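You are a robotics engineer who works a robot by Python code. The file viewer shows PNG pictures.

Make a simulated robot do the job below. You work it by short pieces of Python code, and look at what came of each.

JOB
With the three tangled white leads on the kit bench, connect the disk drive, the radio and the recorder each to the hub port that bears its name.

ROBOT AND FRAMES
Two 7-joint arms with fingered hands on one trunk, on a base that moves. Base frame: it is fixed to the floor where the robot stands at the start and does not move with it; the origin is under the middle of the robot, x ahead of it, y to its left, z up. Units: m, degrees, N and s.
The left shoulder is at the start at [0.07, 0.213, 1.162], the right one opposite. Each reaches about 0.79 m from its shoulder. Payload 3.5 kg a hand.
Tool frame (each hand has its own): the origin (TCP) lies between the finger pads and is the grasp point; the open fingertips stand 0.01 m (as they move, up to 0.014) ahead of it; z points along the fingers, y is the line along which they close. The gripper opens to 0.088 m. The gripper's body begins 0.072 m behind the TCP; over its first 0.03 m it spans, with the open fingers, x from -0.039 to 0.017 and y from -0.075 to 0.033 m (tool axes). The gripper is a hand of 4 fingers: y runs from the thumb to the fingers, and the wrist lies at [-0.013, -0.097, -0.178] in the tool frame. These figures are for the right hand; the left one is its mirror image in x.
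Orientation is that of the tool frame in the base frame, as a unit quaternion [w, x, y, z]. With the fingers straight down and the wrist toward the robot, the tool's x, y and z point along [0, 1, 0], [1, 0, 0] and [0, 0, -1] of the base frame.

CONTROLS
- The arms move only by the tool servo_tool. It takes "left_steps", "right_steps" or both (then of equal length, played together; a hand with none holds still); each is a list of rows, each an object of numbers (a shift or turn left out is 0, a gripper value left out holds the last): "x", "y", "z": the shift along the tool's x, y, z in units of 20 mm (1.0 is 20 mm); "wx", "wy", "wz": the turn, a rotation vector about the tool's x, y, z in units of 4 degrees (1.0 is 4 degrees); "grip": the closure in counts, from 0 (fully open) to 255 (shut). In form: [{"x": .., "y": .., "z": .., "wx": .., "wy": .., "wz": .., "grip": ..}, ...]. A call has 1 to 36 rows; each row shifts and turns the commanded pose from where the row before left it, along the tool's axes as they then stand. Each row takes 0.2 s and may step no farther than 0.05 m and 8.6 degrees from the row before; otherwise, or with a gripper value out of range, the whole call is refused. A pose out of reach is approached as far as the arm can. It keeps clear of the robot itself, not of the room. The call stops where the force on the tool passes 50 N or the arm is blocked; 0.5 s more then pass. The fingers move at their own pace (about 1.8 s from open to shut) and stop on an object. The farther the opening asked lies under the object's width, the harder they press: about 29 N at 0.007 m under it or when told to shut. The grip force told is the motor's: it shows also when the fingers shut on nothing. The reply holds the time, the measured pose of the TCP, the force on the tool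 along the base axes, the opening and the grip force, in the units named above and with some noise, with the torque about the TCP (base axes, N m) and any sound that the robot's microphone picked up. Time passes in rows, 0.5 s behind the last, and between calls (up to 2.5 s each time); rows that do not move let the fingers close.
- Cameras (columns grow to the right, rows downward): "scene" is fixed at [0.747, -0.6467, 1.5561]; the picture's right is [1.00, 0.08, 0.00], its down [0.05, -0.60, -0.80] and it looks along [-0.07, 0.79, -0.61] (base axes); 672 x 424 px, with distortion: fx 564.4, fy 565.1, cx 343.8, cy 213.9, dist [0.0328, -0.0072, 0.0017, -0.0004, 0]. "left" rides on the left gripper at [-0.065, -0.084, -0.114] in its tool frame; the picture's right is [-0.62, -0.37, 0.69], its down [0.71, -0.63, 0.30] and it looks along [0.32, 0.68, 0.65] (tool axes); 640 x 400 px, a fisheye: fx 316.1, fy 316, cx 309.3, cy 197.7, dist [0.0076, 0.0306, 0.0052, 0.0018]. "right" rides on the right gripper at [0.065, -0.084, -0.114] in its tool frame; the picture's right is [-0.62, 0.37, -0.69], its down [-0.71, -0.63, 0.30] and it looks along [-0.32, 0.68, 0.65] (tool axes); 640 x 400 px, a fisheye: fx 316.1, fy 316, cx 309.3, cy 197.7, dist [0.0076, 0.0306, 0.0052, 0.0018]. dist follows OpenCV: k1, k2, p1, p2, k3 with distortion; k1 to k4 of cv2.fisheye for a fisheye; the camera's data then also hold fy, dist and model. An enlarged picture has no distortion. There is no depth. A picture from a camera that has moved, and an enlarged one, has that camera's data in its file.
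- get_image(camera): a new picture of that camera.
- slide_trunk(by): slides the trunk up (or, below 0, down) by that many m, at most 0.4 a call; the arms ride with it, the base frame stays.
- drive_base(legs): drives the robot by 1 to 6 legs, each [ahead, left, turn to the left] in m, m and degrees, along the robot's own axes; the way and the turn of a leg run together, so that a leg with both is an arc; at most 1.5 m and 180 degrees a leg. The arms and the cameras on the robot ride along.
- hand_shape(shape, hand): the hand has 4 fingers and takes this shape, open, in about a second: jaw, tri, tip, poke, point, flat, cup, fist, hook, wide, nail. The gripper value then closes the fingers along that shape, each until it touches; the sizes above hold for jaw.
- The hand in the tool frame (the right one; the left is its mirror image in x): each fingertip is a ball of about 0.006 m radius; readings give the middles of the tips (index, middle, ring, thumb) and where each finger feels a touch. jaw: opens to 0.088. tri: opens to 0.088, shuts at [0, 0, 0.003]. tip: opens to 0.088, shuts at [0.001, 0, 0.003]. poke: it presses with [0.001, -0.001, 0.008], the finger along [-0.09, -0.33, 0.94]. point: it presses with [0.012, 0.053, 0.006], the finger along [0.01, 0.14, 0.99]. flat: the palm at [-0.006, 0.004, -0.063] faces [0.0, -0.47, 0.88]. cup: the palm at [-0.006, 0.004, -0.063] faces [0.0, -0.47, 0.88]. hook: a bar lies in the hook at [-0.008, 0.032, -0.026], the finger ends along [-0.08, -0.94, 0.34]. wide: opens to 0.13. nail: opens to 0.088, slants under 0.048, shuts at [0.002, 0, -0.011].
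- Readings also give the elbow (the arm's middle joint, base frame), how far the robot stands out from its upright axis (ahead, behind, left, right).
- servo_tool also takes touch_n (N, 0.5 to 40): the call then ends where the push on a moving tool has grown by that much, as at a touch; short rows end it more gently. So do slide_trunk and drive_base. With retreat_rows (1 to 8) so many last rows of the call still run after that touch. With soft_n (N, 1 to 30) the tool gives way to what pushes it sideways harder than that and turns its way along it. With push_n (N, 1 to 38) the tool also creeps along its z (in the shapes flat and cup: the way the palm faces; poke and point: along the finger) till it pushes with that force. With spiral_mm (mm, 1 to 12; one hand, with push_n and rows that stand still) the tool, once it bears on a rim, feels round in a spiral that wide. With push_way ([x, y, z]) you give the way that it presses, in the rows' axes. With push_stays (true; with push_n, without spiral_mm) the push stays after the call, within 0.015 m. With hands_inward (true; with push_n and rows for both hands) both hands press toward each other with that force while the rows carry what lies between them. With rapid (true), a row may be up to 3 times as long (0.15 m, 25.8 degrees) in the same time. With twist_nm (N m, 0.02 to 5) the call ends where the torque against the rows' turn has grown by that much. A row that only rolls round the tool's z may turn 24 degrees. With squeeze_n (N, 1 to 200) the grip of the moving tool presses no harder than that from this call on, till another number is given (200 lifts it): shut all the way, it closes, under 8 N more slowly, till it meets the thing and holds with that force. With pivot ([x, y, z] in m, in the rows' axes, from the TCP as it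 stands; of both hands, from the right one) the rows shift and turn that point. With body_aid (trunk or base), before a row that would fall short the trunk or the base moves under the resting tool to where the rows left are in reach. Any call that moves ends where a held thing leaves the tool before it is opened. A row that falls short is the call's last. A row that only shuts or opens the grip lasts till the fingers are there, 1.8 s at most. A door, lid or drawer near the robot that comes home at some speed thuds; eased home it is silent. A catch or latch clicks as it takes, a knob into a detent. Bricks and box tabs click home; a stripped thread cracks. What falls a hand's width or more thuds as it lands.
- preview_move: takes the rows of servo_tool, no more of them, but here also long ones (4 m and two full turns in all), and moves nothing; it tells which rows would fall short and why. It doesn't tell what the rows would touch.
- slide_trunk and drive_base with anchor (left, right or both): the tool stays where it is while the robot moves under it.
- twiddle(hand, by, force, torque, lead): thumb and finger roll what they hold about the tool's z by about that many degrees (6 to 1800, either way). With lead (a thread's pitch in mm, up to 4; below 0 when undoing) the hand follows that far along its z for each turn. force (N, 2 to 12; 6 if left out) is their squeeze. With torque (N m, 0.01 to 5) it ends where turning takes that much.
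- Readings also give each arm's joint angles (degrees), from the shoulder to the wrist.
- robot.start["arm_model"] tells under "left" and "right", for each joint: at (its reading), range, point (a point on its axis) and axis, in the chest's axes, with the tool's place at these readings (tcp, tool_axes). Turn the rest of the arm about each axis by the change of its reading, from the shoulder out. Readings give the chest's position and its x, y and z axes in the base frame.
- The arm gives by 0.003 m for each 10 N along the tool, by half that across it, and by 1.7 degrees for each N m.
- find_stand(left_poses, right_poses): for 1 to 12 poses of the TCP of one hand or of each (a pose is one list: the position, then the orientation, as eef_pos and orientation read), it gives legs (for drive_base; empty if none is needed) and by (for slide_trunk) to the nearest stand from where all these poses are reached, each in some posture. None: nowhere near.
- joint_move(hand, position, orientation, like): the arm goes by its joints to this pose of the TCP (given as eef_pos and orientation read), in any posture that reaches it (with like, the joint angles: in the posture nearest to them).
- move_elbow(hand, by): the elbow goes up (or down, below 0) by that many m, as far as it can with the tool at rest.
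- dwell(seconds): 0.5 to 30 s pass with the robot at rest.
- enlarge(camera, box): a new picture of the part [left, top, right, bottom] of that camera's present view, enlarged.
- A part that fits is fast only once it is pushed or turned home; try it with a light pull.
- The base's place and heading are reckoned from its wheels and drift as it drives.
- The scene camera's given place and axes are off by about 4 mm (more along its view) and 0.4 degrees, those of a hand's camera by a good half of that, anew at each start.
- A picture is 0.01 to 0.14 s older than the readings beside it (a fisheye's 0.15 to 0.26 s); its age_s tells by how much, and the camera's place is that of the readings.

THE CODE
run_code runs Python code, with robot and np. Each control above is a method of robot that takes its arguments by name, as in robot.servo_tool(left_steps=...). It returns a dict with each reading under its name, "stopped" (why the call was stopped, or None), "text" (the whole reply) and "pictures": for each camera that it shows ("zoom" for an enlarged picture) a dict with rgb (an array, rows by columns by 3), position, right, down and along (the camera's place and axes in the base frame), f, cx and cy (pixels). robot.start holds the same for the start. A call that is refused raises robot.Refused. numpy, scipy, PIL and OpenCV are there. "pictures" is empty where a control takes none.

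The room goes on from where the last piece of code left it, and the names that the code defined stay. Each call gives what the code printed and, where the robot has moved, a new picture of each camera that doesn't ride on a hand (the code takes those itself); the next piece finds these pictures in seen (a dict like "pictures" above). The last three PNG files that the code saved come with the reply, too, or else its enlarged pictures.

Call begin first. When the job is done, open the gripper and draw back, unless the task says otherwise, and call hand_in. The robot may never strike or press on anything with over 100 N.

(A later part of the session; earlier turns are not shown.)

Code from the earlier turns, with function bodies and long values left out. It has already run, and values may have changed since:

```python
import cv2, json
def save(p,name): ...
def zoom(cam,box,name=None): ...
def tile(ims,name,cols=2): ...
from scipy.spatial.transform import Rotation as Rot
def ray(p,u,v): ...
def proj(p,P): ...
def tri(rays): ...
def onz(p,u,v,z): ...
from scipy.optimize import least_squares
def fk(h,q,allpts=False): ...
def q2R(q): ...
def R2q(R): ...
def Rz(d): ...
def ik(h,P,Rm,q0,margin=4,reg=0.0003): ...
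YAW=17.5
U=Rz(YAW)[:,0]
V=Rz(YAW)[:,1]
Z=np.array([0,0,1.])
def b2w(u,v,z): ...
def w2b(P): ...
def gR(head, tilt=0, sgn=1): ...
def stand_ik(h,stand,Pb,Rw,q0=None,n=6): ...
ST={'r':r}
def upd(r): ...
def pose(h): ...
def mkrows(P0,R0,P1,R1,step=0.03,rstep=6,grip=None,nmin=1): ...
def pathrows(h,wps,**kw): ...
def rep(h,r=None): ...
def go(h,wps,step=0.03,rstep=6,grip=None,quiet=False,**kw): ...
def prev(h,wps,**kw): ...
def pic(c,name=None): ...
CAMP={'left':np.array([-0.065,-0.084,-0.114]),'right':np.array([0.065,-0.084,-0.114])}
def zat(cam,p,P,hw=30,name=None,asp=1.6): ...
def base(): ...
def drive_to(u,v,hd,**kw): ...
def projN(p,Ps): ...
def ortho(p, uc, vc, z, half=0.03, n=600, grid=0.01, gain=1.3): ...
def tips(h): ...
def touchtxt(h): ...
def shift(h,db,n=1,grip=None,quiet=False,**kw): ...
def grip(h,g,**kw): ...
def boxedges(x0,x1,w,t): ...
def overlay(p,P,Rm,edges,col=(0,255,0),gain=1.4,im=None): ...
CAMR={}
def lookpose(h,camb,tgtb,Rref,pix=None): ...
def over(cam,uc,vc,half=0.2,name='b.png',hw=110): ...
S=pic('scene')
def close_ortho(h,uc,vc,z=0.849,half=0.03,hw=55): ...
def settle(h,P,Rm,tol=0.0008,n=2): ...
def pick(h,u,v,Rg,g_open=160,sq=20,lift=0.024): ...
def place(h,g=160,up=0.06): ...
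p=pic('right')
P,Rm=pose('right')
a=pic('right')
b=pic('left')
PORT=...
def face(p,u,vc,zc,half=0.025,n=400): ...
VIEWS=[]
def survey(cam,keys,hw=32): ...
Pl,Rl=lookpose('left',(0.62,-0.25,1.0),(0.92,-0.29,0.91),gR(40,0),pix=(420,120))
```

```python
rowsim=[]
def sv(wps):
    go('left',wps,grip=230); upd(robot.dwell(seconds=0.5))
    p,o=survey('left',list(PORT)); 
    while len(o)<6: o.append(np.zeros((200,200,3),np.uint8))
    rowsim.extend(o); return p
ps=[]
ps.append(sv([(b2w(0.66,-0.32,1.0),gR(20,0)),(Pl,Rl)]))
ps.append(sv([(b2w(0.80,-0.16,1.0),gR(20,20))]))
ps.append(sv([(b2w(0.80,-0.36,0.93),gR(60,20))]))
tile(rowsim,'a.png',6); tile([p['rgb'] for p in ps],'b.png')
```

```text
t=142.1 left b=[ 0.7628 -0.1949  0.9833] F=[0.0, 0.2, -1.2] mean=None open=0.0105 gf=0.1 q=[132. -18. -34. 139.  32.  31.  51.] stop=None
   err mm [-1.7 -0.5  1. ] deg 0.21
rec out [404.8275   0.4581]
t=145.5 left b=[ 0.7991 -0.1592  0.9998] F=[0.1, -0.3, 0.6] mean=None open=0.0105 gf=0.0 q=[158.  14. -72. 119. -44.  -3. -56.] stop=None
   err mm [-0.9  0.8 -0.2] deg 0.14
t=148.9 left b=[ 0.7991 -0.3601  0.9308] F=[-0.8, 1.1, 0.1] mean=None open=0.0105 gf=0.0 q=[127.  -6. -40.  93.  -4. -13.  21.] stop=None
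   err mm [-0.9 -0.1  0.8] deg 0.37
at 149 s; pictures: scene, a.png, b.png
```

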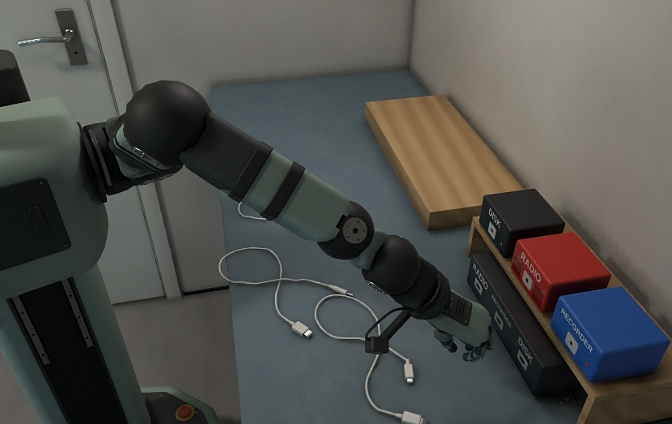

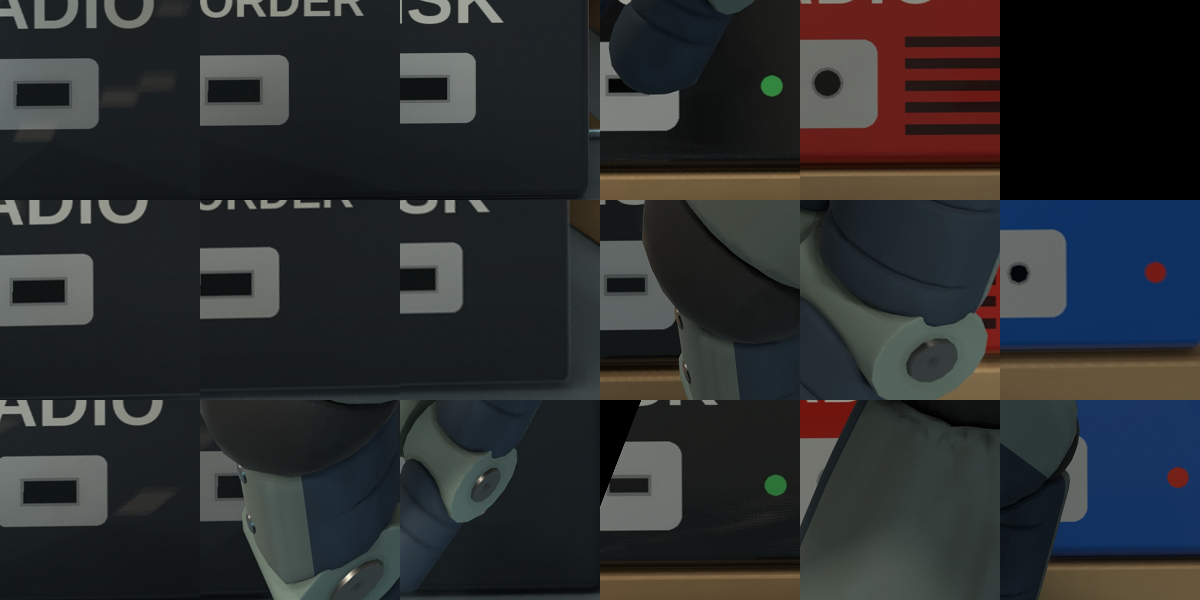

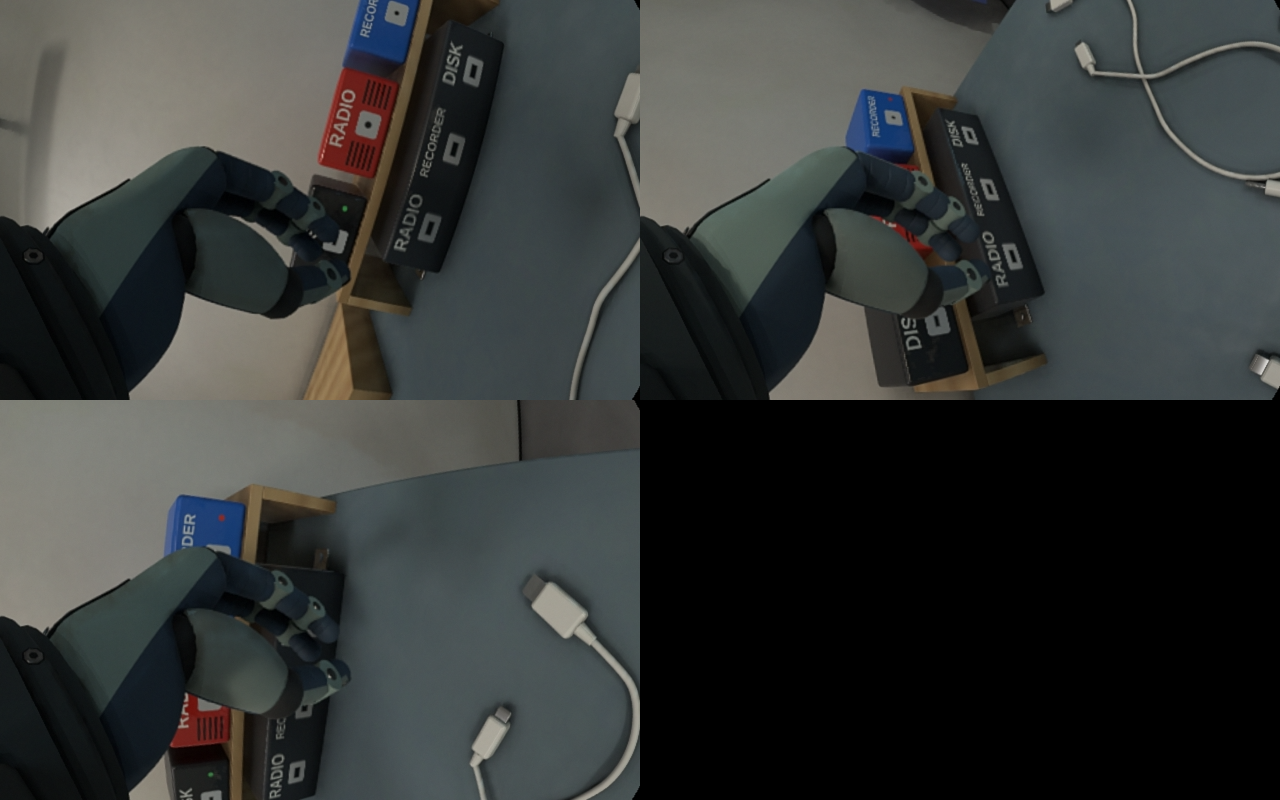

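```python
def detect(z,k,guess=None,half=0.035,n=700,dbg=None):
    g=guess if guess is not None else PORT[k]
    im,s=face(z,g[0],g[1],g[2],half=half,n=n)
    mn=cv2.GaussianBlur(im.min(2).astype(np.float32),(0,0),1.2)
    best=None
    top=np.percentile(mn,97)
    for fr in (0.85,0.75,0.65,0.55,0.45):
        m=(mn>top*fr).astype(np.uint8)
        cs,hi=cv2.findContours(m,cv2.RETR_CCOMP,cv2.CHAIN_APPROX_NONE)
        px=2*half/(n-1)
        for i,c in enumerate(cs):
            if hi[0][i][3]<0: continue
            a=cv2.contourArea(c)*px*px*1e6; ao=cv2.contourArea(cs[hi[0][i][3]])*px*px*1e6
            if not(12<a<150 and 330<ao<750): continue
            M=cv2.moments(c); cx,cy=M['m10']/M['m00'],M['m01']/M['m00']
            M=cv2.moments(cs[hi[0][i][3]]); ox,oy=M['m10']/M['m00'],M['m01']/M['m00']
            if np.hypot(cx-ox,cy-oy)*px>0.0008: continue
            best=(ox,oy,a,ao,cv2.minAreaRect(c)[1],cv2.minAreaRect(cs[hi[0][i][3]])[1]); break
        if best: break
    if best is None: return None
    Pw=b2w(g[0],g[1]+half-best[0]*px,g[2]+half-best[1]*px)
    return Pw,np.array(best[4])*px*1000,np.array(best[5])*px*1000
for k in PORT: PORT[k][1]+=0.016; PORT[k][2]+=0.002
rowsim=[];ps=[]
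ps.append(sv([(b2w(0.80,-0.17,0.93),gR(55,20))]))
ps.append(sv([(b2w(0.82,-0.20,1.0),gR(0,5))]))
ps.append(sv([(b2w(0.82,-0.12,0.92),gR(0,15))]))
ps.append(sv([(b2w(0.80,-0.27,1.03),gR(45,25))]))
tile(rowsim,'a.png',6); tile([p['rgb'] for p in ps],'b.png')
OBS=[]
for cam,k,z,ps_ in VIEWS:
    d=detect(z,k)
    if d is not None: OBS.append((cam,k,z,ps_,d[0])); print(k,w2b(d[0]),np.round(d[1],1),np.round(d[2],1))
for k in PORT:
    rs=[(o[2]['position'],(o[4]-o[2]['position'])/np.linalg.norm(o[4]-o[2]['position'])) for o in OBS if o[1]==k]
    if len(rs)>1: P,e=tri(rs); print(k,w2b(P),e)
```

```text
t=151.4 left b=[ 0.8002 -0.1691  0.9294] F=[0.2, -0.5, -0.7] mean=None open=0.0105 gf=0.0 q=[140.   5. -57. 123. -17.  13.  -8.] stop=None
   err mm [ 0.2  0.9 -0.6] deg 0.6
rec out [240.3462 -24.9081]
t=154.3 left b=[ 0.8217 -0.1999  0.9999] F=[-1.0, 0.1, 0.8] mean=None open=0.0105 gf=0.1 q=[158.  32. -65.  89. -56. -31. -51.] stop=None
   err mm [ 1.7  0.1 -0.1] deg 0.5
disk out [307.5547 416.3895]
t=156.4 left b=[ 0.8216 -0.1191  0.9187] F=[-0.5, -0.1, -0.3] mean=None open=0.0105 gf=0.1 q=[155.  38. -76. 102. -58. -14. -77.] stop=None
   err mm [ 1.6  0.9 -1.3] deg 0.21
t=159.6 left b=[ 0.7989 -0.2703  1.0309] F=[-0.3, 0.0, -0.3] mean=None open=0.0105 gf=0.1 q=[144.  -9. -55. 110. -20.  -6.  -6.] stop=None
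   err mm [-1.1 -0.3  0.9] deg 0.12
hradio [ 0.9023 -0.1923  0.8736] [15.3  8.1] [17.5 27.5]
hrec [ 0.902  -0.2713  0.8746] [14.8  7.3] [17.4 27.4]
hdisk [ 0.9023 -0.3497  0.875 ] [14.5  7.1] [17.4 27.3]
radio [ 0.935  -0.2708  0.955 ] [8.1 8.1] [24.7 21.9]
hradio [ 0.9023 -0.1912  0.8746] [ 7.6 15. ] [17.4 27.4]
hrec [ 0.902  -0.2691  0.8763] [ 7.4 14.7] [17.3 27. ]
hdisk [ 0.9023 -0.3465  0.8775] [ 7.5 14.7] [17.2 26.7]
rec [ 0.935  -0.3902  0.9576] [6. 6.] [21.7 24.1]
hradio [ 0.9023 -0.1945  0.8743] [ 7.2 15. ] [17.5 27.9]
hrec [ 0.902  -0.2712  0.8746] [ 7.2 14.7] [17.4 27.3]
hdisk [ 0.9023 -0.3491  0.8755] [ 7.4 14.8] [17.3 27. ]
radio [ 0.935  -0.2707  0.9549] [8.1 8.1] [21.9 24.8]
hradio [ 0.9023 -0.1888  0.8782] [ 7.6 14.8] [17.1 26.9]
disk [ 0.935  -0.1444  0.9543] [11.   5.5] [22.  24.7]
hradio [ 0.9023 -0.1929  0.8752] [14.7  7.2] [17.6 27.8]
hrec [ 0.902  -0.272   0.8768] [ 7.4 14.9] [17.4 27.3]
hdisk [ 0.9023 -0.3501  0.8779] [ 7.4 14.7] [17.2 27.1]
disk [ 0.935  -0.1468  0.9551] [ 5.6 11.4] [22.1 25. ]
rec [ 0.935  -0.3937  0.9579] [6.1 6.1] [21.7 24.5]
hradio [ 0.9058 -0.1915  0.872 ] [0.0001, 0.0009, 0.0003, 0.001, 0.0002]
hrec [ 0.9058 -0.2718  0.8727] [0.0003, 0.0001, 0.0006, 0.0003]
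hdisk [ 0.9071 -0.3516  0.8729] [0.0002, 0.0001, 0.0005, 0.0003]
disk [ 0.9374 -0.1456  0.9537] [0.0001, 0.0001]
radio [ 0.9353 -0.2708  0.9549] [0.0001, 0.0001]
rec [ 0.9401 -0.3957  0.9551] [0.0, 0.0]
at 160 s; pictures: scene, a.png, b.png
```

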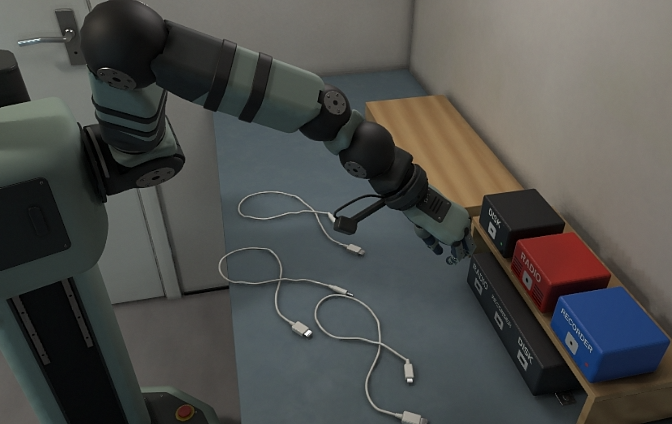

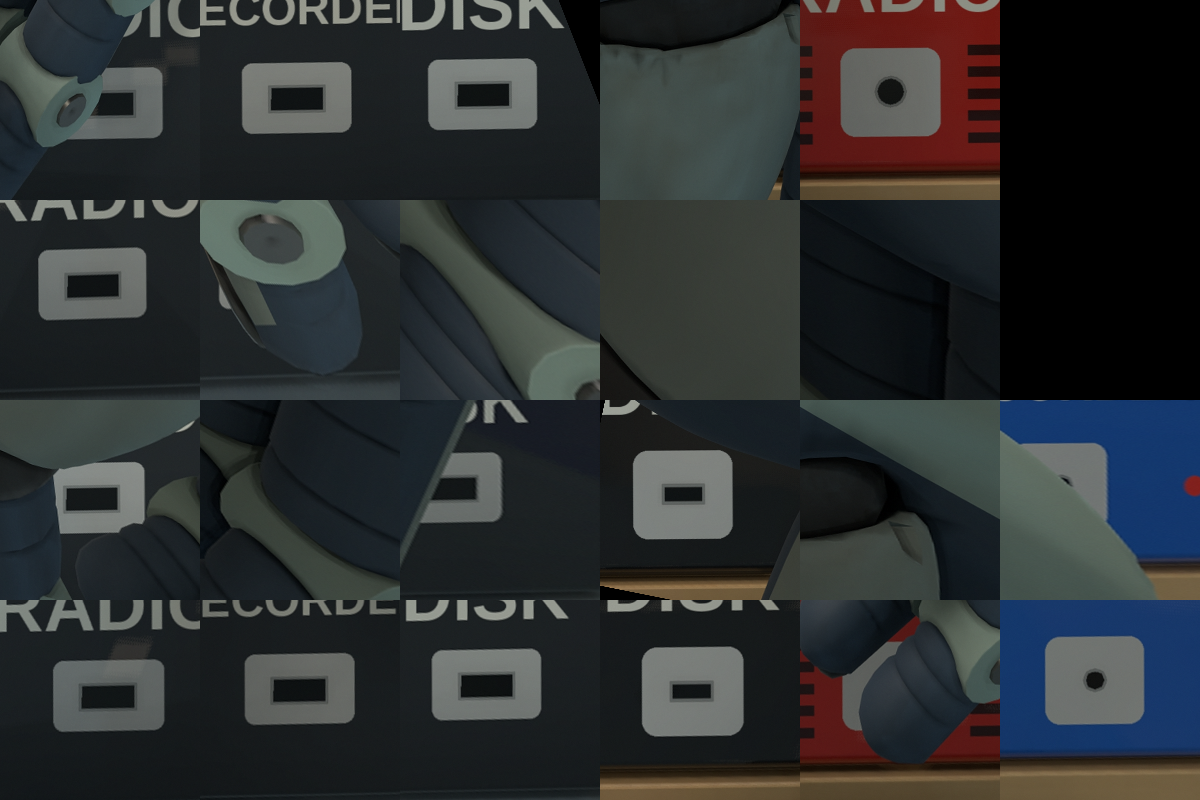

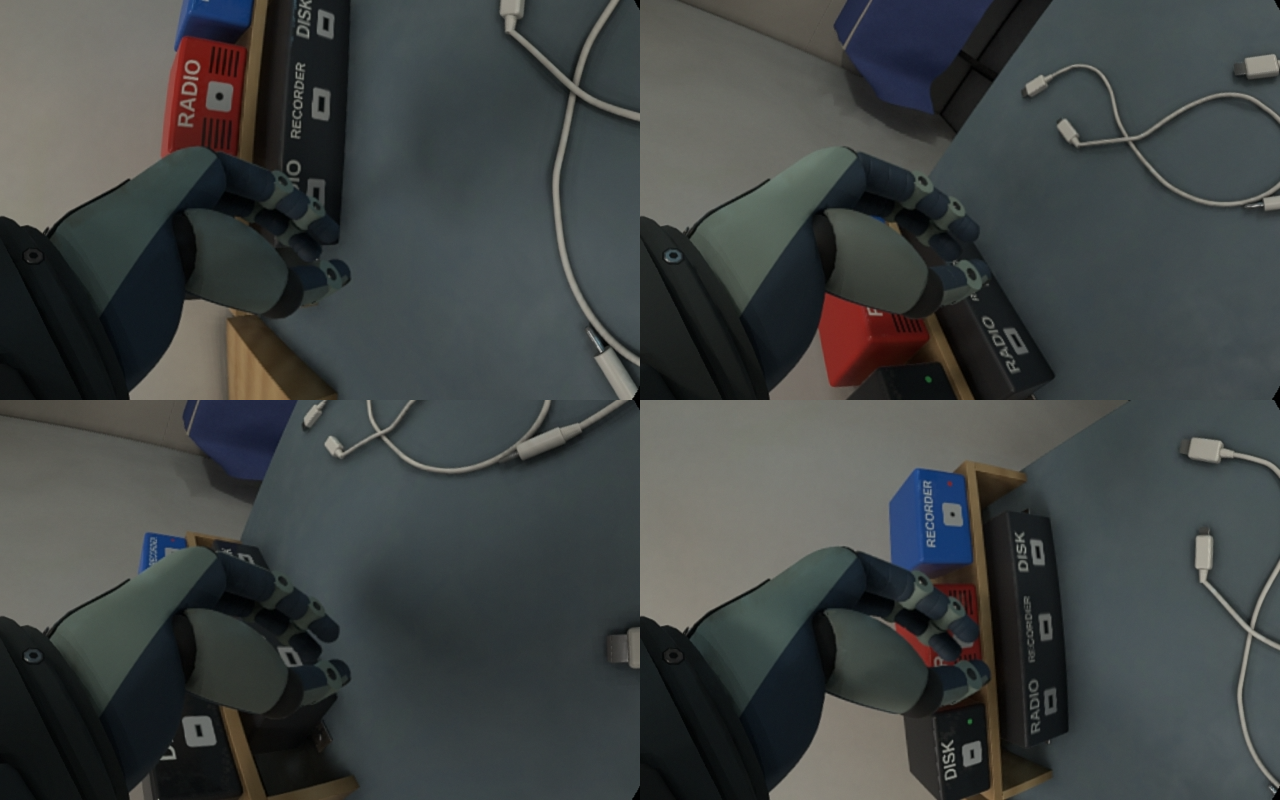

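```python
for o in OBS[::3]:
    P,Rm=o[3]; print(Rm.T@(o[2]['position']-P))
def ports_from(x):
    u0,v0,z0,psi,du,dv,dz=x[:7]; Rr=Rz(psi); c=np.array([u0,v0,z0])
    loc={'hradio':[0,0.08,0],'hrec':[0,0,0],'hdisk':[0,-0.08,0],'disk':[du,dv+0.125,dz],'radio':[du,dv,dz],'rec':[du,dv-0.125,dz]}
    return {k:c+Rr@np.array(v) for k,v in loc.items()}
def resid(x,obs,prior=True):
    pp=ports_from(x); out=[]
    for cam,k,z,ps_,Pw in obs:
        Rm=ps_[1]; o=z['position']; d=(Pw-o)/np.linalg.norm(Pw-o)
        o=o+Rm@x[7:10]; d=Rm@Rot.from_rotvec(x[10:13]).as_matrix()@Rm.T@d
        out+=list(np.cross(b2w(*pp[k])-o,d)/0.0004)
    return np.r_[out,x[7:10]/0.0015,x[10:13]/np.radians(0.2)]
x0=np.r_[0.906,-0.272,0.8725,0,0.032,0,0.082,np.zeros(6)]
s=least_squares(resid,x0,args=(OBS,),x_scale=np.r_[[.001]*3,.3,[.001]*6,[.003]*3]); X=s.x
print(X[:7],X[7:10]*1000,np.degrees(X[10:13]),np.sqrt(np.mean(s.fun[:-6]**2))*0.4)
print(np.sqrt(np.diag(np.linalg.inv(s.jac.T@s.jac))))
PORT={k:list(v) for k,v in ports_from(X).items()}; print(PORT)
wp=[(b2w(0.74,-0.33,0.96),gR(0,0)),(b2w(0.745,-0.40,0.895),gR(-27,0))]
prev('left',wp)
go('left',wp,grip=160)
o1,zz=close_ortho('left',0.725,-0.392); p=pic('left'); tile([o1,p['rgb']],'a.png')
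```

```text
[-0.0624 -0.0841 -0.1129]
[-0.0624 -0.0841 -0.1129]
[-0.0637 -0.0837 -0.1136]
[-0.0646 -0.0846 -0.1132]
[-0.0645 -0.0859 -0.1133]
[-0.0632 -0.0849 -0.1132]
[-0.0632 -0.0849 -0.1132]
[ 0.9069 -0.271   0.8721  1.0262  0.0324  0.0002  0.0817] [1.2822 0.8505 0.1975] [ 0.2    -0.1439 -0.0354] 0.24267422240201403
[0.0004 0.0005 0.0009 0.1814 0.0005 0.0003 0.0003 0.0007 0.0006 0.0009 0.0015 0.0016 0.0021]
{'hradio': [np.float64(0.9054925979793549), np.float64(-0.1909901140684029), np.float64(0.872064788237109)], 'hrec': [np.float64(0.9069253586266967), np.float64(-0.2709772830202256), np.float64(0.872064788237109)], 'hdisk': [np.float64(0.9083581192740384), np.float64(-0.3509644519720483), np.float64(0.872064788237109)], 'disk': [np.float64(0.9371050518034593), np.float64(-0.14520508547485403), np.float64(0.9537876398115258)], 'radio': [np.float64(0.9393437403149307), np.float64(-0.270185036962077), np.float64(0.9537876398115258)], 'rec': [np.float64(0.9415824288264023), np.float64(-0.3951649884493), np.float64(0.9537876398115258)]}
every row is in reach
left fingertips at the last pose, as now bent (base frame): [[0.822, -0.166, 0.891], [0.837, -0.17, 0.89], [0.853, -0.155, 0.94], [0.833, -0.147, 0.892]]
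t=164.1 left b=[ 0.745  -0.3996  0.8952] F=[0.2, -1.7, 0.9] mean=None open=0.0303 gf=0.0 q=[121.  32. -28.  62. -60. -33. -44.] stop=None
   err mm [0.  0.4 0.2] deg 0.27
at 164 s; pictures: scene, a.png
```

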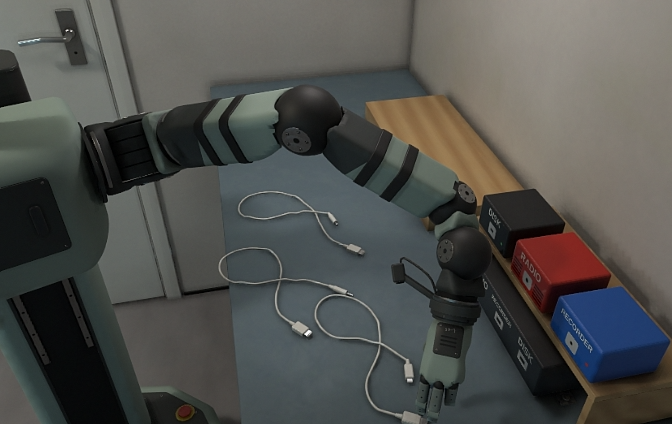

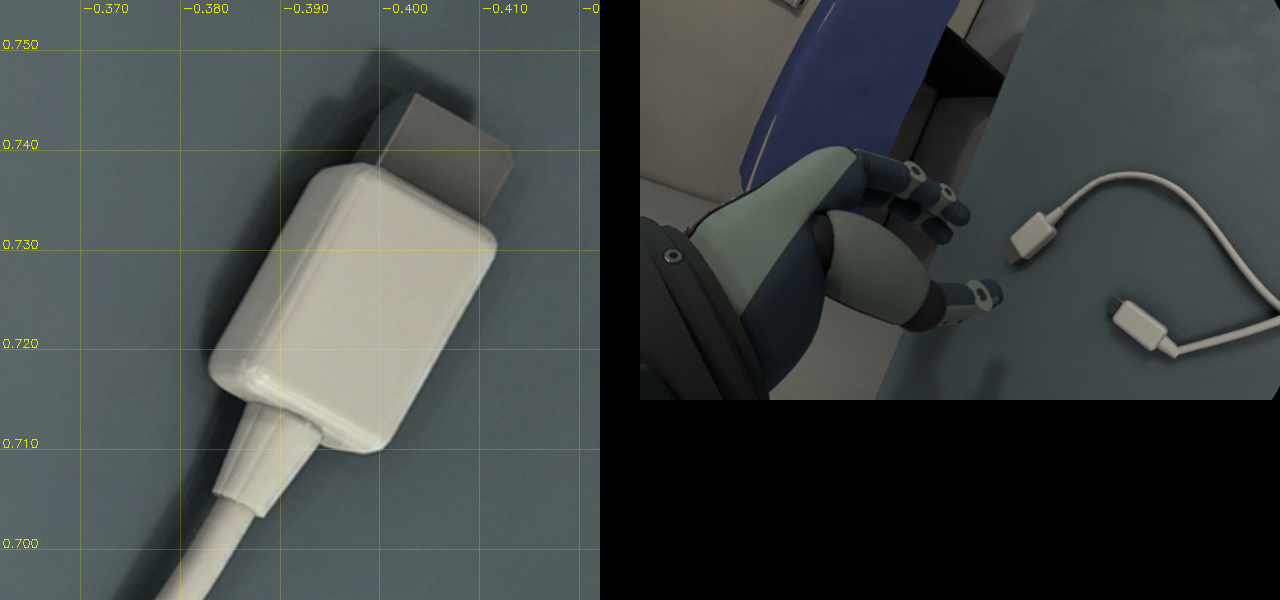

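```python
CAMR['left']=Rot.from_matrix(CAMR['left']).as_matrix()
def fixcam(p,Rm):
    q=dict(p); dR=Rm@Rot.from_rotvec(X[10:13]).as_matrix()@Rm.T
    q['position']=p['position']+Rm@X[7:10]
    for a in ('right','down','along'): q[a]=dR@p[a]
    return q
def campose(p,h='left'):
    Rc=Rot.from_matrix(np.array([p['right'],p['down'],p['along']]).T).as_matrix(); Rm=Rc@CAMR[h].T
    return p['position']-Rm@CAMP[h],Rm
def lz(Pw,hw=50,asp=1.0):
    p=pic('left'); P,Rm=campose(p); z=zat('left',p,Pw,hw,asp=asp); z=fixcam(z,Rm); z['tool']=(P,Rm); return z
def ocorr(z,u,v,zz=0.848):
    # a place read from an uncorrected top view at z=0.849, corrected
    Rm=pose('left')[1]; uv=projN(z,b2w(u,v,0.849)[None])[0]; return w2b(onz(fixcam(z,Rm),*uv,zz))
c=ocorr(zz,0.7241,-0.3997); print(c)
hd=-29.2; d=Rz(hd)[:,0]; c=c-0.002*d
pick('left',c[0],c[1],gR(hd,5),sq=25)
z1=lz(pose('left')[0]); P,Rm=z1['tool']; print(w2b(P),w2b(pose('left')[0]))
USBA=boxedges(-0.012,0.012,0.016,0.009)+boxedges(0.012,0.022,0.012,0.0048)+[(np.array([-0.012,0,0]),np.array([-0.022,0,0]))]
Rq=Rz(YAW+hd); Pq=P+Rq@np.array([0.002,0,-0.005])
tile([overlay(z1,Pq,Rq,USBA),overlay(z1,Pq,Rq,[])],'a.png')
```

```text
[ 0.7248 -0.4006  0.848 ]
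t=166.8 left b=[ 0.7231 -0.3993  0.8586] F=[0.0, 1.1, -0.2] mean=None open=0.0303 gf=0.0 q=[120.  26. -33.  74. -59. -20. -55.] stop=None
t=167.9 left b=[ 0.7251 -0.4     0.8519] F=[-0.1, 1.1, 0.6] mean=None open=0.0303 gf=0.0 q=[119.  26. -33.  73. -59. -19. -55.] stop=None
t=168.9 left b=[ 0.7246 -0.3998  0.8518] F=[-0.7, -0.5, 0.4] mean=None open=0.0303 gf=0.0 q=[119.  26. -32.  74. -59. -19. -55.] stop=stopped in row 2 (left hand): the force on the tool changed by as much as was asked; the commanded pose now lies on the row's line, as far along as the tool got
[[ 0.7071 -0.4151  0.8479]
 [ 0.7203 -0.424   0.8486]
 [ 0.7427 -0.4025  0.899 ]
 [ 0.7366 -0.3802  0.8486]]
t=170.6 left b=[ 0.7248 -0.4003  0.8516] F=[-0.4, 0.0, -0.1] mean=[0.1, -0.33, 0.58] open=0.0085 gf=25.6 q=[119.  26. -32.  73. -58. -19. -55.] stop=None
[[-0.0116, 0.0096, 0.0029], [0.0078, 0.0119, 0.0029], [0.0211, -0.0063, -0.0494], [0.0007, -0.0131, 0.0027]] ['left_touch: [[-0.011, 0.006, 0.0031], [0.0071, 0.0091, 0.003], -, [-0.0006, -0.0097, 0.0024]]']
t=171.7 left b=[ 0.724  -0.3999  0.8753] F=[-0.2, -0.4, 0.4] mean=None open=0.0075 gf=24.5 q=[122.  25. -34.  75. -59. -21. -54.] stop=None
[[-0.0122, 0.0069, 0.0018], [0.0125, 0.0094, 0.0019], [0.0207, -0.0038, -0.0548], [-0.0016, -0.0149, 0.0025]] ['left_touch: [[-0.0125, 0.0068, 0.003], [0.0129, 0.0064, 0.0021], -, [-0.0008, -0.0116, 0.0025]]']
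[ 0.7235 -0.3991  0.8743] [ 0.724  -0.3999  0.8753]
at 173 s; pictures: scene, a.png
```

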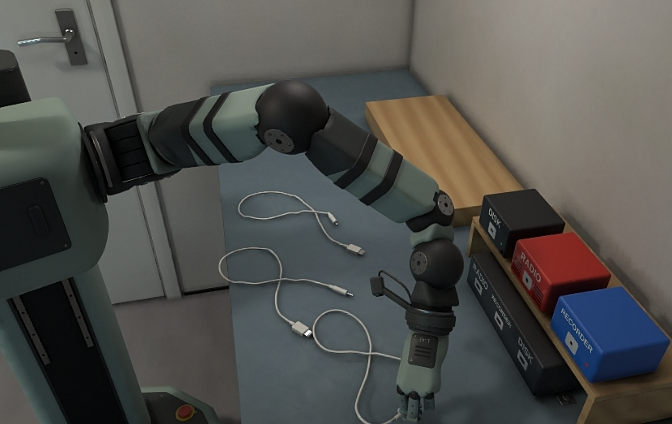

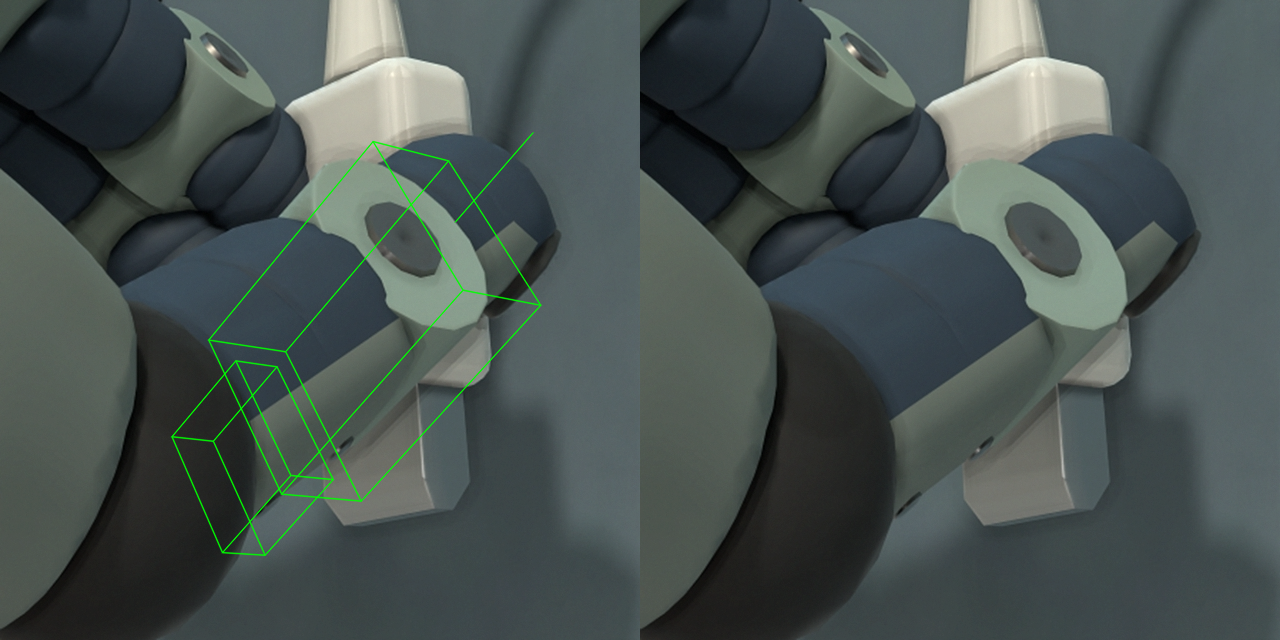

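```python
shift('left',(0,0,-0.012),n=2)
place('left',up=0.045)
shift('left',(0.02,0,0),n=2)
def lortho(uc,vc,z=0.848,half=0.03,hw=55):
    zz=lz(b2w(uc,vc,z),hw); return ortho(zz,uc,vc,z,half=half),zz
o1,zz=lortho(0.725,-0.40); p=pic('left'); tile([o1,p['rgb']],'a.png')
```

```text
t=173.3 left b=[ 0.7247 -0.4     0.8635] F=[-0.3, 0.5, -0.2] mean=None open=0.0074 gf=24.9 q=[121.  26. -33.  74. -59. -20. -54.] stop=None
t=175.2 left b=[ 0.7243 -0.4005  0.8513] F=[-0.6, -0.8, 0.6] mean=None open=0.0061 gf=25.0 q=[119.  26. -32.  73. -58. -19. -55.] stop=stopped in row 7 (left hand): the force on the tool changed by as much as was asked; the commanded pose now lies on the row's line, as far along as the tool got
t=178.0 left b=[ 0.7241 -0.4005  0.8516] F=[-0.6, -0.3, -0.7] mean=[0.16, -0.04, 0.63] open=0.0325 gf=0.0 q=[119.  26. -32.  73. -58. -19. -55.] stop=None
t=179.2 left b=[ 0.7243 -0.4004  0.8979] F=[0.0, 0.0, 0.4] mean=None open=0.0325 gf=0.1 q=[126.  25. -35.  75. -60. -23. -52.] stop=None
t=180.0 left b=[ 0.7448 -0.4011  0.8966] F=[0.0, 0.5, 0.3] mean=None open=0.0325 gf=0.1 q=[124.  28. -33.  68. -60. -27. -50.] stop=None
at 180 s; pictures: scene, a.png
```

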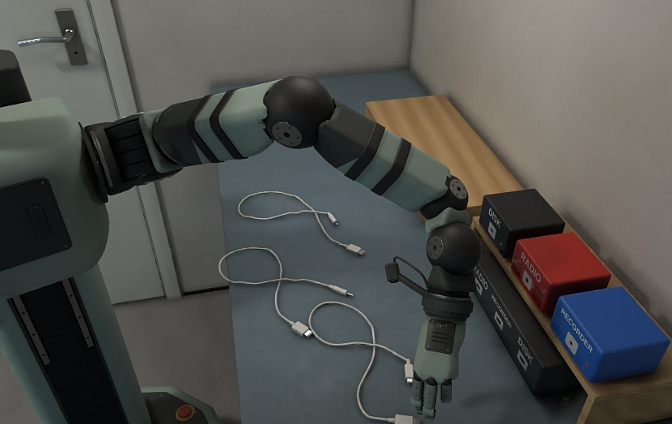

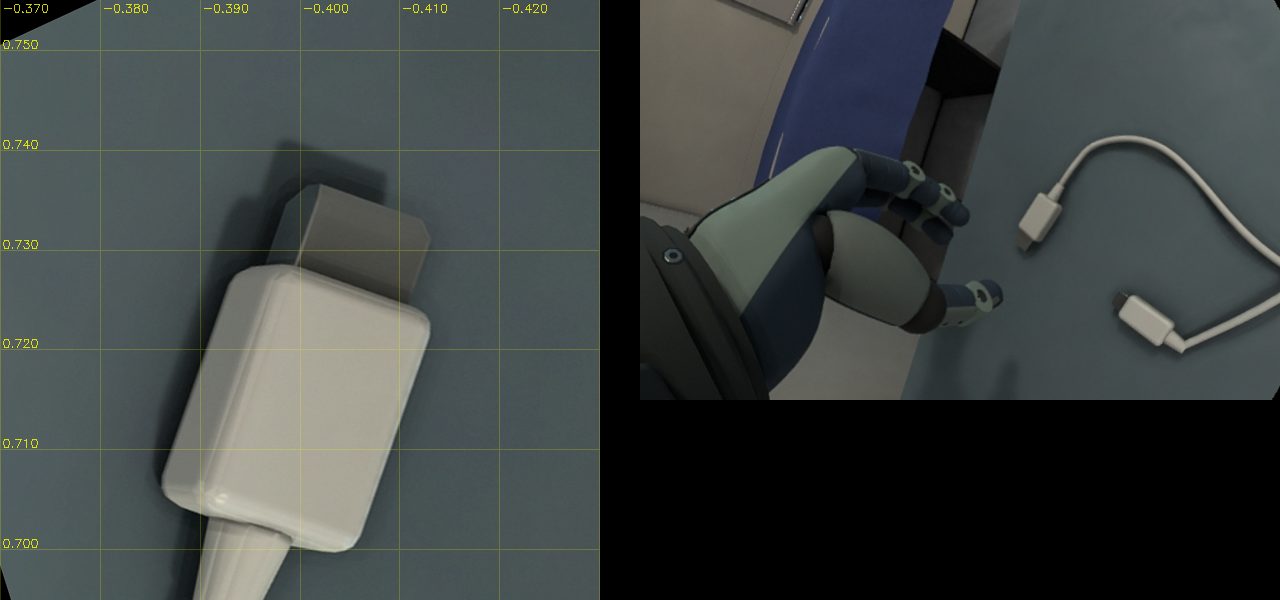

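```python
def pick(h,u,v,Rg,g_open=160,sq=14,lift=0.024,tn=2.5):
    go(h,[(b2w(u,v,0.875),Rg)],grip=g_open,quiet=True)
    go(h,[(b2w(u,v,0.859),Rg)],step=0.008,quiet=True)
    P,_=campose(pic(h),h); e=w2b(b2w(u,v,0)-P); print('cam-based',w2b(P),'read',w2b(pose(h)[0]))
    shift(h,(e[0]*0.8,e[1]*0.8,-0.006),n=4)
    shift(h,(0,0,-0.008),n=8,touch_n=tn); print(tips(h))
    P,Rm=campose(pic(h),h); print('cam-based',w2b(P))
    grip(h,255,squeeze_n=sq)
    shift(h,(0,0,lift),n=4); print(ST['r'][h+'_fingertips'],touchtxt(h))
    return P,Rm
hd=-18.8; c=np.array([0.7142,-0.402,0])-0.0005*Rz(hd)[:,0]
Pk,Rk=pick('left',c[0],c[1],gR(hd,3),sq=14)
z1=lz(pose('left')[0]); P,Rm=z1['tool']; print(w2b(P),w2b(pose('left')[0]))
Pq=P+Rm@Rk.T@(b2w(0.7142,-0.402,0.8445)-Pk); Rq=Rm@Rk.T@Rz(YAW+hd)
tile([overlay(z1,Pq,Rq,USBA),overlay(z1,Pq,Rq,[])],'a.png')
```

```text
cam-based [ 0.7144 -0.4006  0.8599] read [ 0.7138 -0.403   0.8588]
t=183.1 left b=[ 0.7139 -0.4032  0.8527] F=[-0.3, 0.3, 0.2] mean=None open=0.0325 gf=0.0 q=[122.  23. -33.  82. -53. -13. -49.] stop=None
t=184.3 left b=[ 0.7134 -0.404   0.8497] F=[-0.2, -0.3, -0.6] mean=None open=0.0326 gf=0.0 q=[122.  23. -33.  82. -53. -12. -49.] stop=stopped in row 4 (left hand): the force on the tool changed by as much as was asked; the commanded pose now lies on the row's line, as far along as the tool got
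[[ 0.6991 -0.423   0.8457]
 [ 0.7131 -0.4273  0.847 ]
 [ 0.7325 -0.4043  0.8969]
 [ 0.7202 -0.3818  0.8478]]
cam-based [ 0.7122 -0.4022  0.8494]
t=186.0 left b=[ 0.7136 -0.4036  0.8498] F=[-0.4, 0.2, 0.6] mean=[0.15, 0.02, 0.58] open=0.0125 gf=14.1 q=[122.  23. -33.  82. -53. -12. -49.] stop=None
[[-0.0074, 0.0114, 0.0028], [0.0083, 0.011, 0.0032], [0.0207, -0.005, -0.0498], [-0.0005, -0.0135, 0.0024]] ['left_touch: [[-0.0073, 0.0081, 0.004], [0.0084, 0.0079, 0.0024], -, [-0.0001, -0.0085, 0.0024]]']
t=187.2 left b=[ 0.7136 -0.4025  0.8749] F=[-0.2, 0.3, -0.1] mean=None open=0.0119 gf=14.3 q=[126.  22. -34.  83. -53. -15. -48.] stop=None
[[-0.007, 0.0113, 0.0027], [0.0083, 0.011, 0.0032], [0.0207, -0.0034, -0.0548], [-0.0005, -0.0135, 0.0024]] ['left_touch: [[-0.0067, 0.008, 0.0035], [0.0085, 0.0082, 0.0036], -, [0.0005, -0.009, 0.0029]]']
[ 0.7133 -0.4021  0.8742] [ 0.7136 -0.4025  0.8749]
at 187 s; pictures: scene, a.png
```

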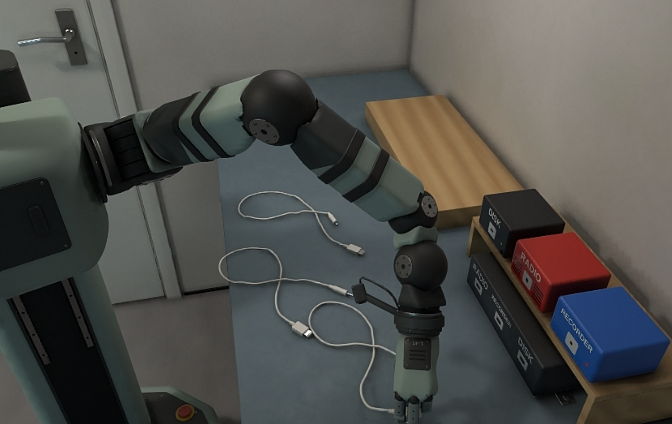

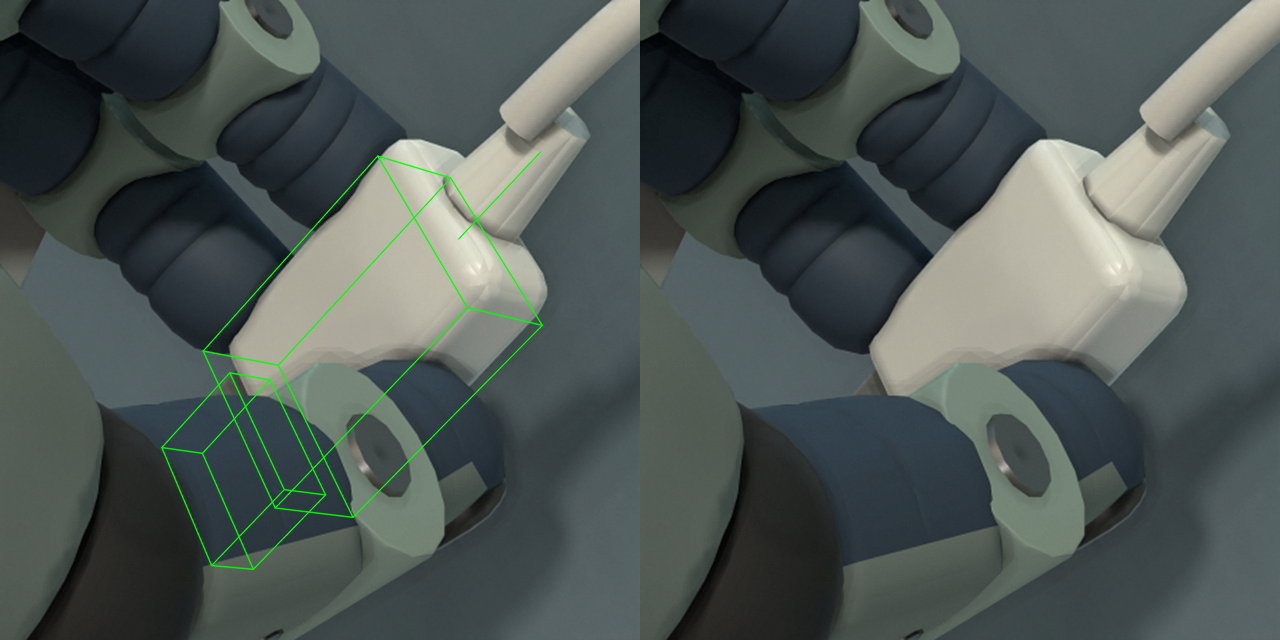

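```python
PSI=X[3]
Rrel=Rk.T@Rz(YAW+hd)   # plug axes in the tool frame
Prel=Rk.T@(b2w(0.7142,-0.402,0.8445)-Pk)+np.array([-0.001,0,0]); print(Prel,Rrel)
def toolfor(port,gap,Ltip=0.022,off=(0,0,0)):
    # tool pose that puts the plug's tip 'gap' in front of the port
    Rp=Rz(YAW+PSI); Rm=Rp@Rrel.T
    tip=b2w(*PORT[port])-Rp[:,0]*gap+b2w(*off)
    return tip-Rp[:,0]*Ltip-Rm@Prel,Rm
Pt,Rt=toolfor('hdisk',0.04)
prev('left',[(Pt,Rt),toolfor('hdisk',-0.012)])
go('left',[(b2w(0.78,-0.39,0.885),gR(-5,3)),(Pt,Rt)],step=0.015,rstep=4)
for i in range(3):
    upd(robot.dwell(seconds=0.5)); print(w2b(pose('left')[0]),w2b(campose(pic('left'))[0]))
Pr,Rr=lookpose('right',(0.43,-0.47,0.96),(0.88,-0.3,0.89),gR(-75,0,-1)@Rot.from_euler('x',-40,degrees=True).as_matrix(),pix=(190,190)); print(w2b(Pr),Rr)
prev('right',[(Pr,Rr)])
```

```text
[ 0.0006 -0.0008  0.005 ] [[ 0.9986  0.0058  0.0523]
 [ 0.0057 -1.      0.0018]
 [ 0.0523 -0.0015 -0.9986]]
every row is in reach
left fingertips at the last pose, as now bent (base frame): [[0.96, -0.079, 0.873], [0.974, -0.074, 0.875], [0.978, -0.057, 0.933], [0.958, -0.054, 0.875]]
t=190.0 left b=[ 0.8469 -0.3539  0.8776] F=[-0.1, 0.1, 0.3] mean=None open=0.0118 gf=13.7 q=[122.  38. -34.  62. -48. -22. -35.] stop=None
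   err mm [ 1.4 -1.   0.6] deg 0.33
[ 0.8471 -0.3539  0.8775] [ 0.8455 -0.3528  0.8765]
[ 0.847  -0.354   0.8775] [ 0.8455 -0.3528  0.8765]
[ 0.847  -0.354   0.8775] [ 0.8455 -0.3529  0.8765]
[ 0.5856 -0.4724  0.9514] [[-0.659   0.4883  0.5721]
 [ 0.7517  0.4011  0.5235]
 [ 0.0262  0.775  -0.6314]]
every row is in reach
right fingertips at the last pose, as now bent (base frame): [[0.707, -0.258, 0.967], [0.717, -0.27, 0.967], [0.683, -0.317, 0.976], [0.689, -0.282, 0.933]]
at 192 s; pictures: scene
```

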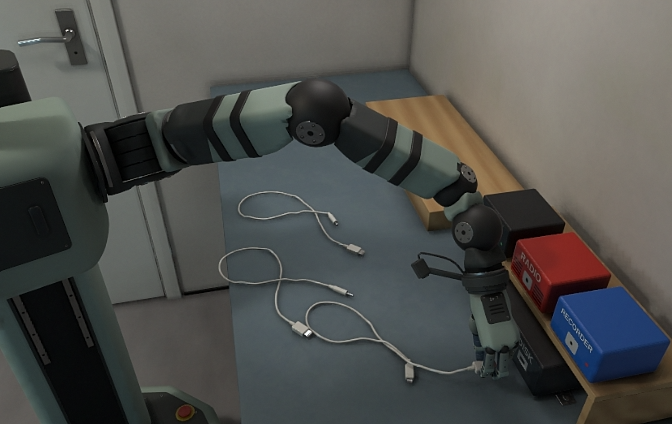

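```python
go('right',[(b2w(0.42,-0.55,0.99),gR(-120,0,-1)),(Pr,Rr)],grip=240)
def views(port,Pc=None,hw=30,name='a.png',edges=None,Pp=None):
    Pw=b2w(*PORT[port]); 
    z1=lz(pose('left')[0]+U*0.005,55)
    pr=pic('right'); z2=zat('right',pr,Pw-U*0.03,hw*0.9,asp=1.0)
    z3=zat('scene',S,Pw-U*0.025+b2w(0,-0.018,0),hw)
    tile([np.clip(z['rgb']*1.5,0,255).astype(np.uint8) for z in (z1,z2,z3)]+[pr['rgb']],name)
    return z1,z2,z3
z1,z2,z3=views('hdisk')
```

```text
t=196.3 right b=[ 0.5854 -0.4719  0.95  ] F=[0.7, 0.1, -0.9] mean=None open=0.0069 gf=0.0 q=[ 78. -16.  74.  21. -22. -54. -80.] stop=None
   err mm [-0.2  0.5 -1.4] deg 0.13
at 196 s; pictures: scene, a.png
```

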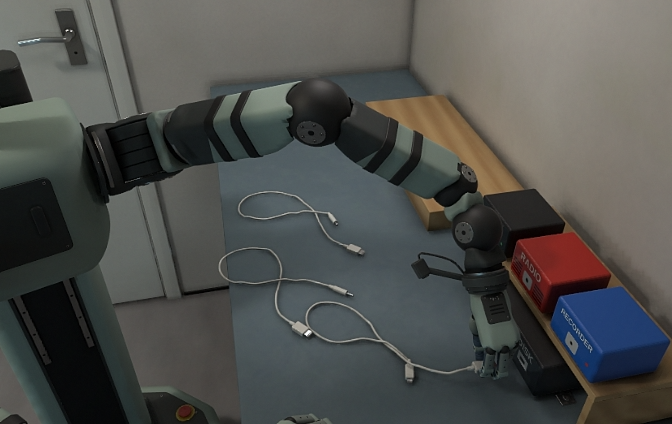

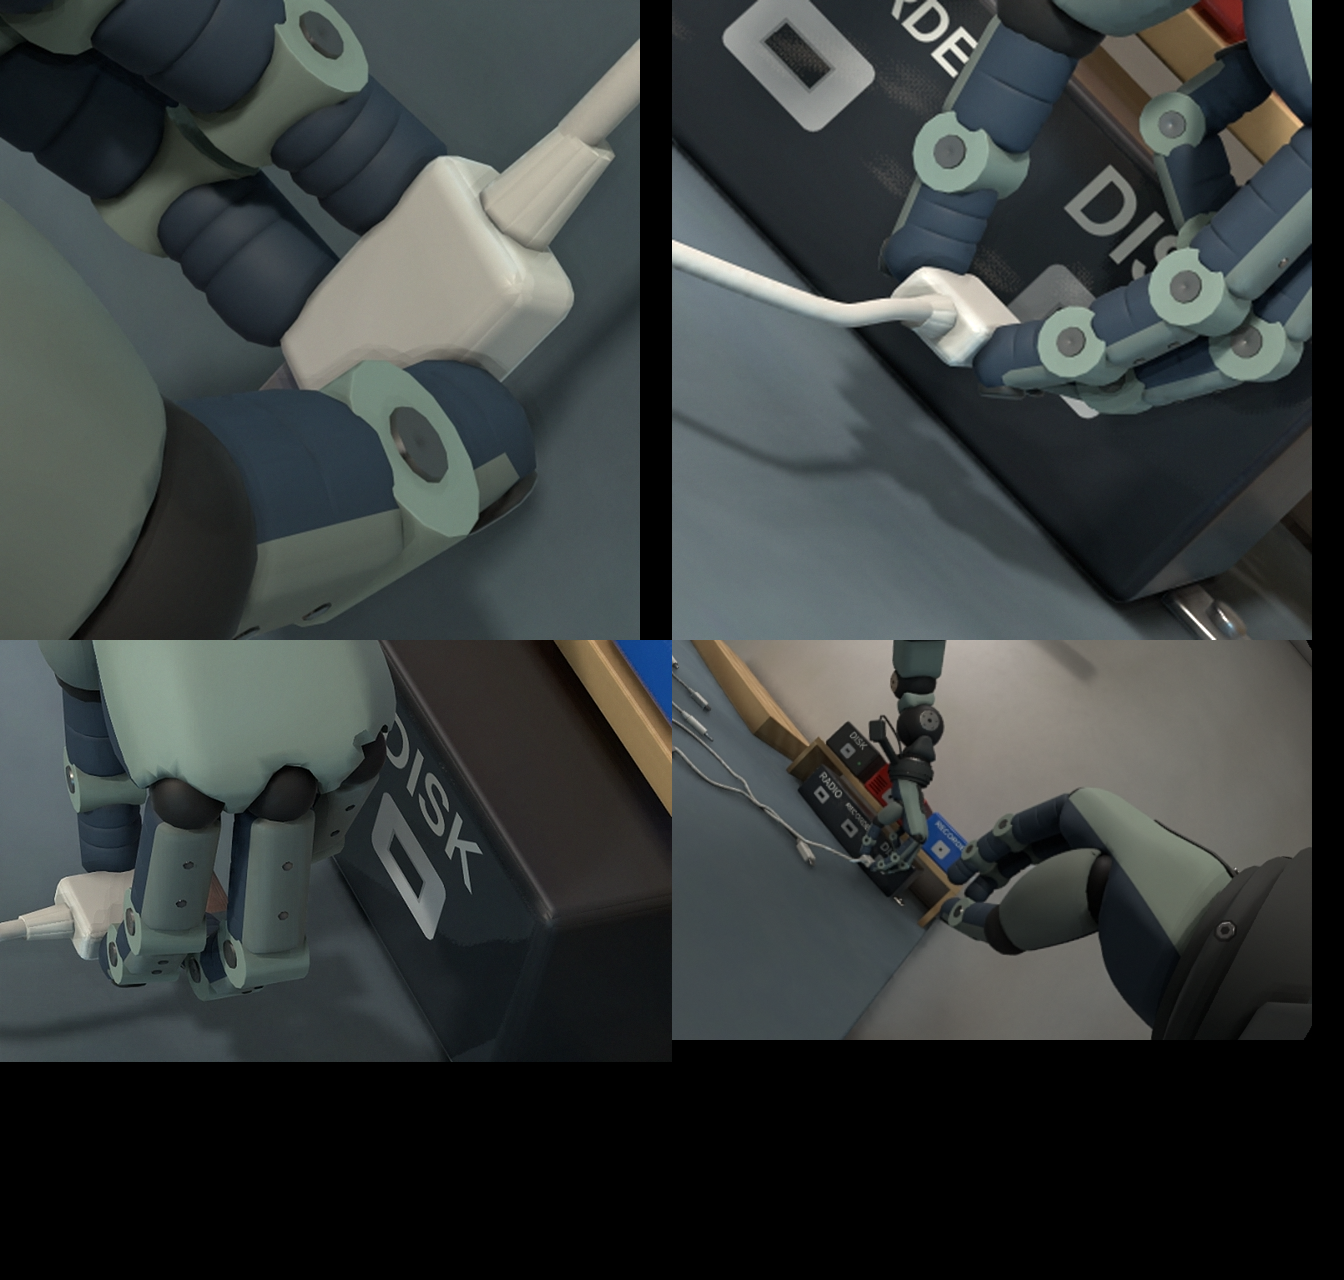

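```python
def applyc(p,c):
    q=dict(p); dR=Rot.from_rotvec(c[3:6]).as_matrix()
    q['position']=np.array(p['position'])+c[:3]
    for a in ('right','down','along'): q[a]=dR@p[a]
    return q
def register(cam,keys,c0=None,sig=(0.003,0.3),hw=25,obs=None):
    c0=np.zeros(6) if c0 is None else c0
    p=applyc(pic(cam),c0); obs=[] if obs is None else obs
    for k in keys:
        z=zat(cam,p,b2w(*PORT[k]),hw,asp=1.0 if cam!='scene' else 1.6); zc=applyc(z,c0)
        d=detect(zc,k)
        if d is None: print(k,'not found'); continue
        obs.append((k,z,projN(zc,d[0][None])[0])); print(k,np.round((w2b(d[0])-PORT[k])*1000,1))
    def f(c):
        out=[]
        for k,z,uv in obs:
            o,d=ray(applyc(z,c),*uv); out+=list(np.cross(b2w(*PORT[k])-o,d)/0.0003)
        return np.r_[out,(c[:3]-c0[:3])/sig[0],(c[3:]-c0[3:])/np.radians(sig[1])]
    s=least_squares(f,c0,x_scale=[.001]*3+[.002]*3); print(cam,s.x[:3]*1000,np.degrees(s.x[3:]),'rms',np.sqrt(np.mean(s.fun[:-6]**2))*0.3)
    return s.x,obs
CR,_=register('right',['hradio','hrec','disk','rec'])
# scene camera: start from the planar drift between the first survey and now
old=b2w(0.902,-0.288,0.872); new=b2w(*PORT['hrec']); Sp=np.array(S['position'])
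c0=np.r_[new+Rz(PSI)@(Sp-old)-Sp,0,0,np.radians(PSI)]
CS,SOBS=register('scene',['hdisk','rec','radio','disk'],c0,sig=(0.006,0.5),hw=22)
def show3(zs,Pq,Rq,edges,name='a.png',extra=None):
    ims=[]
    for z in zs:
        im=overlay(z,Pq,Rq,edges,gain=1.2)
        if extra: im=overlay(z,*extra,col=(255,0,0),im=im)
        ims.append(im)
    tile(ims,name)
P,Rm=z1['tool']; zs=[z1,applyc(z2,CR),applyc(z3,CS)]
show3(zs,P+Rm@Prel,Rm@Rrel,USBA,extra=(b2w(*PORT['hdisk']),Rz(YAW+PSI),boxedges(0,0,0.0133,0.006)+boxedges(0,0,0.028,0.0176)))
```

```text
hradio [-0.  -3.3  0.8]
hrec [-0.  -3.5  0.5]
disk [-0.  -3.1  1.5]
rec [-0.  -3.6  0.7]
right [0.4723 3.7115 0.9501] [-0.1579  0.1288  0.062 ] rms 0.12882319184168955
hdisk not found
rec [ 0.   0.6 -8.7]
radio [-0.   2.1 -9.7]
disk not found
scene [11.7404 16.0663  1.2144] [ 0.2452 -0.0702  0.9149] rms 0.013441020351415664
at 196 s; pictures: a.png
```

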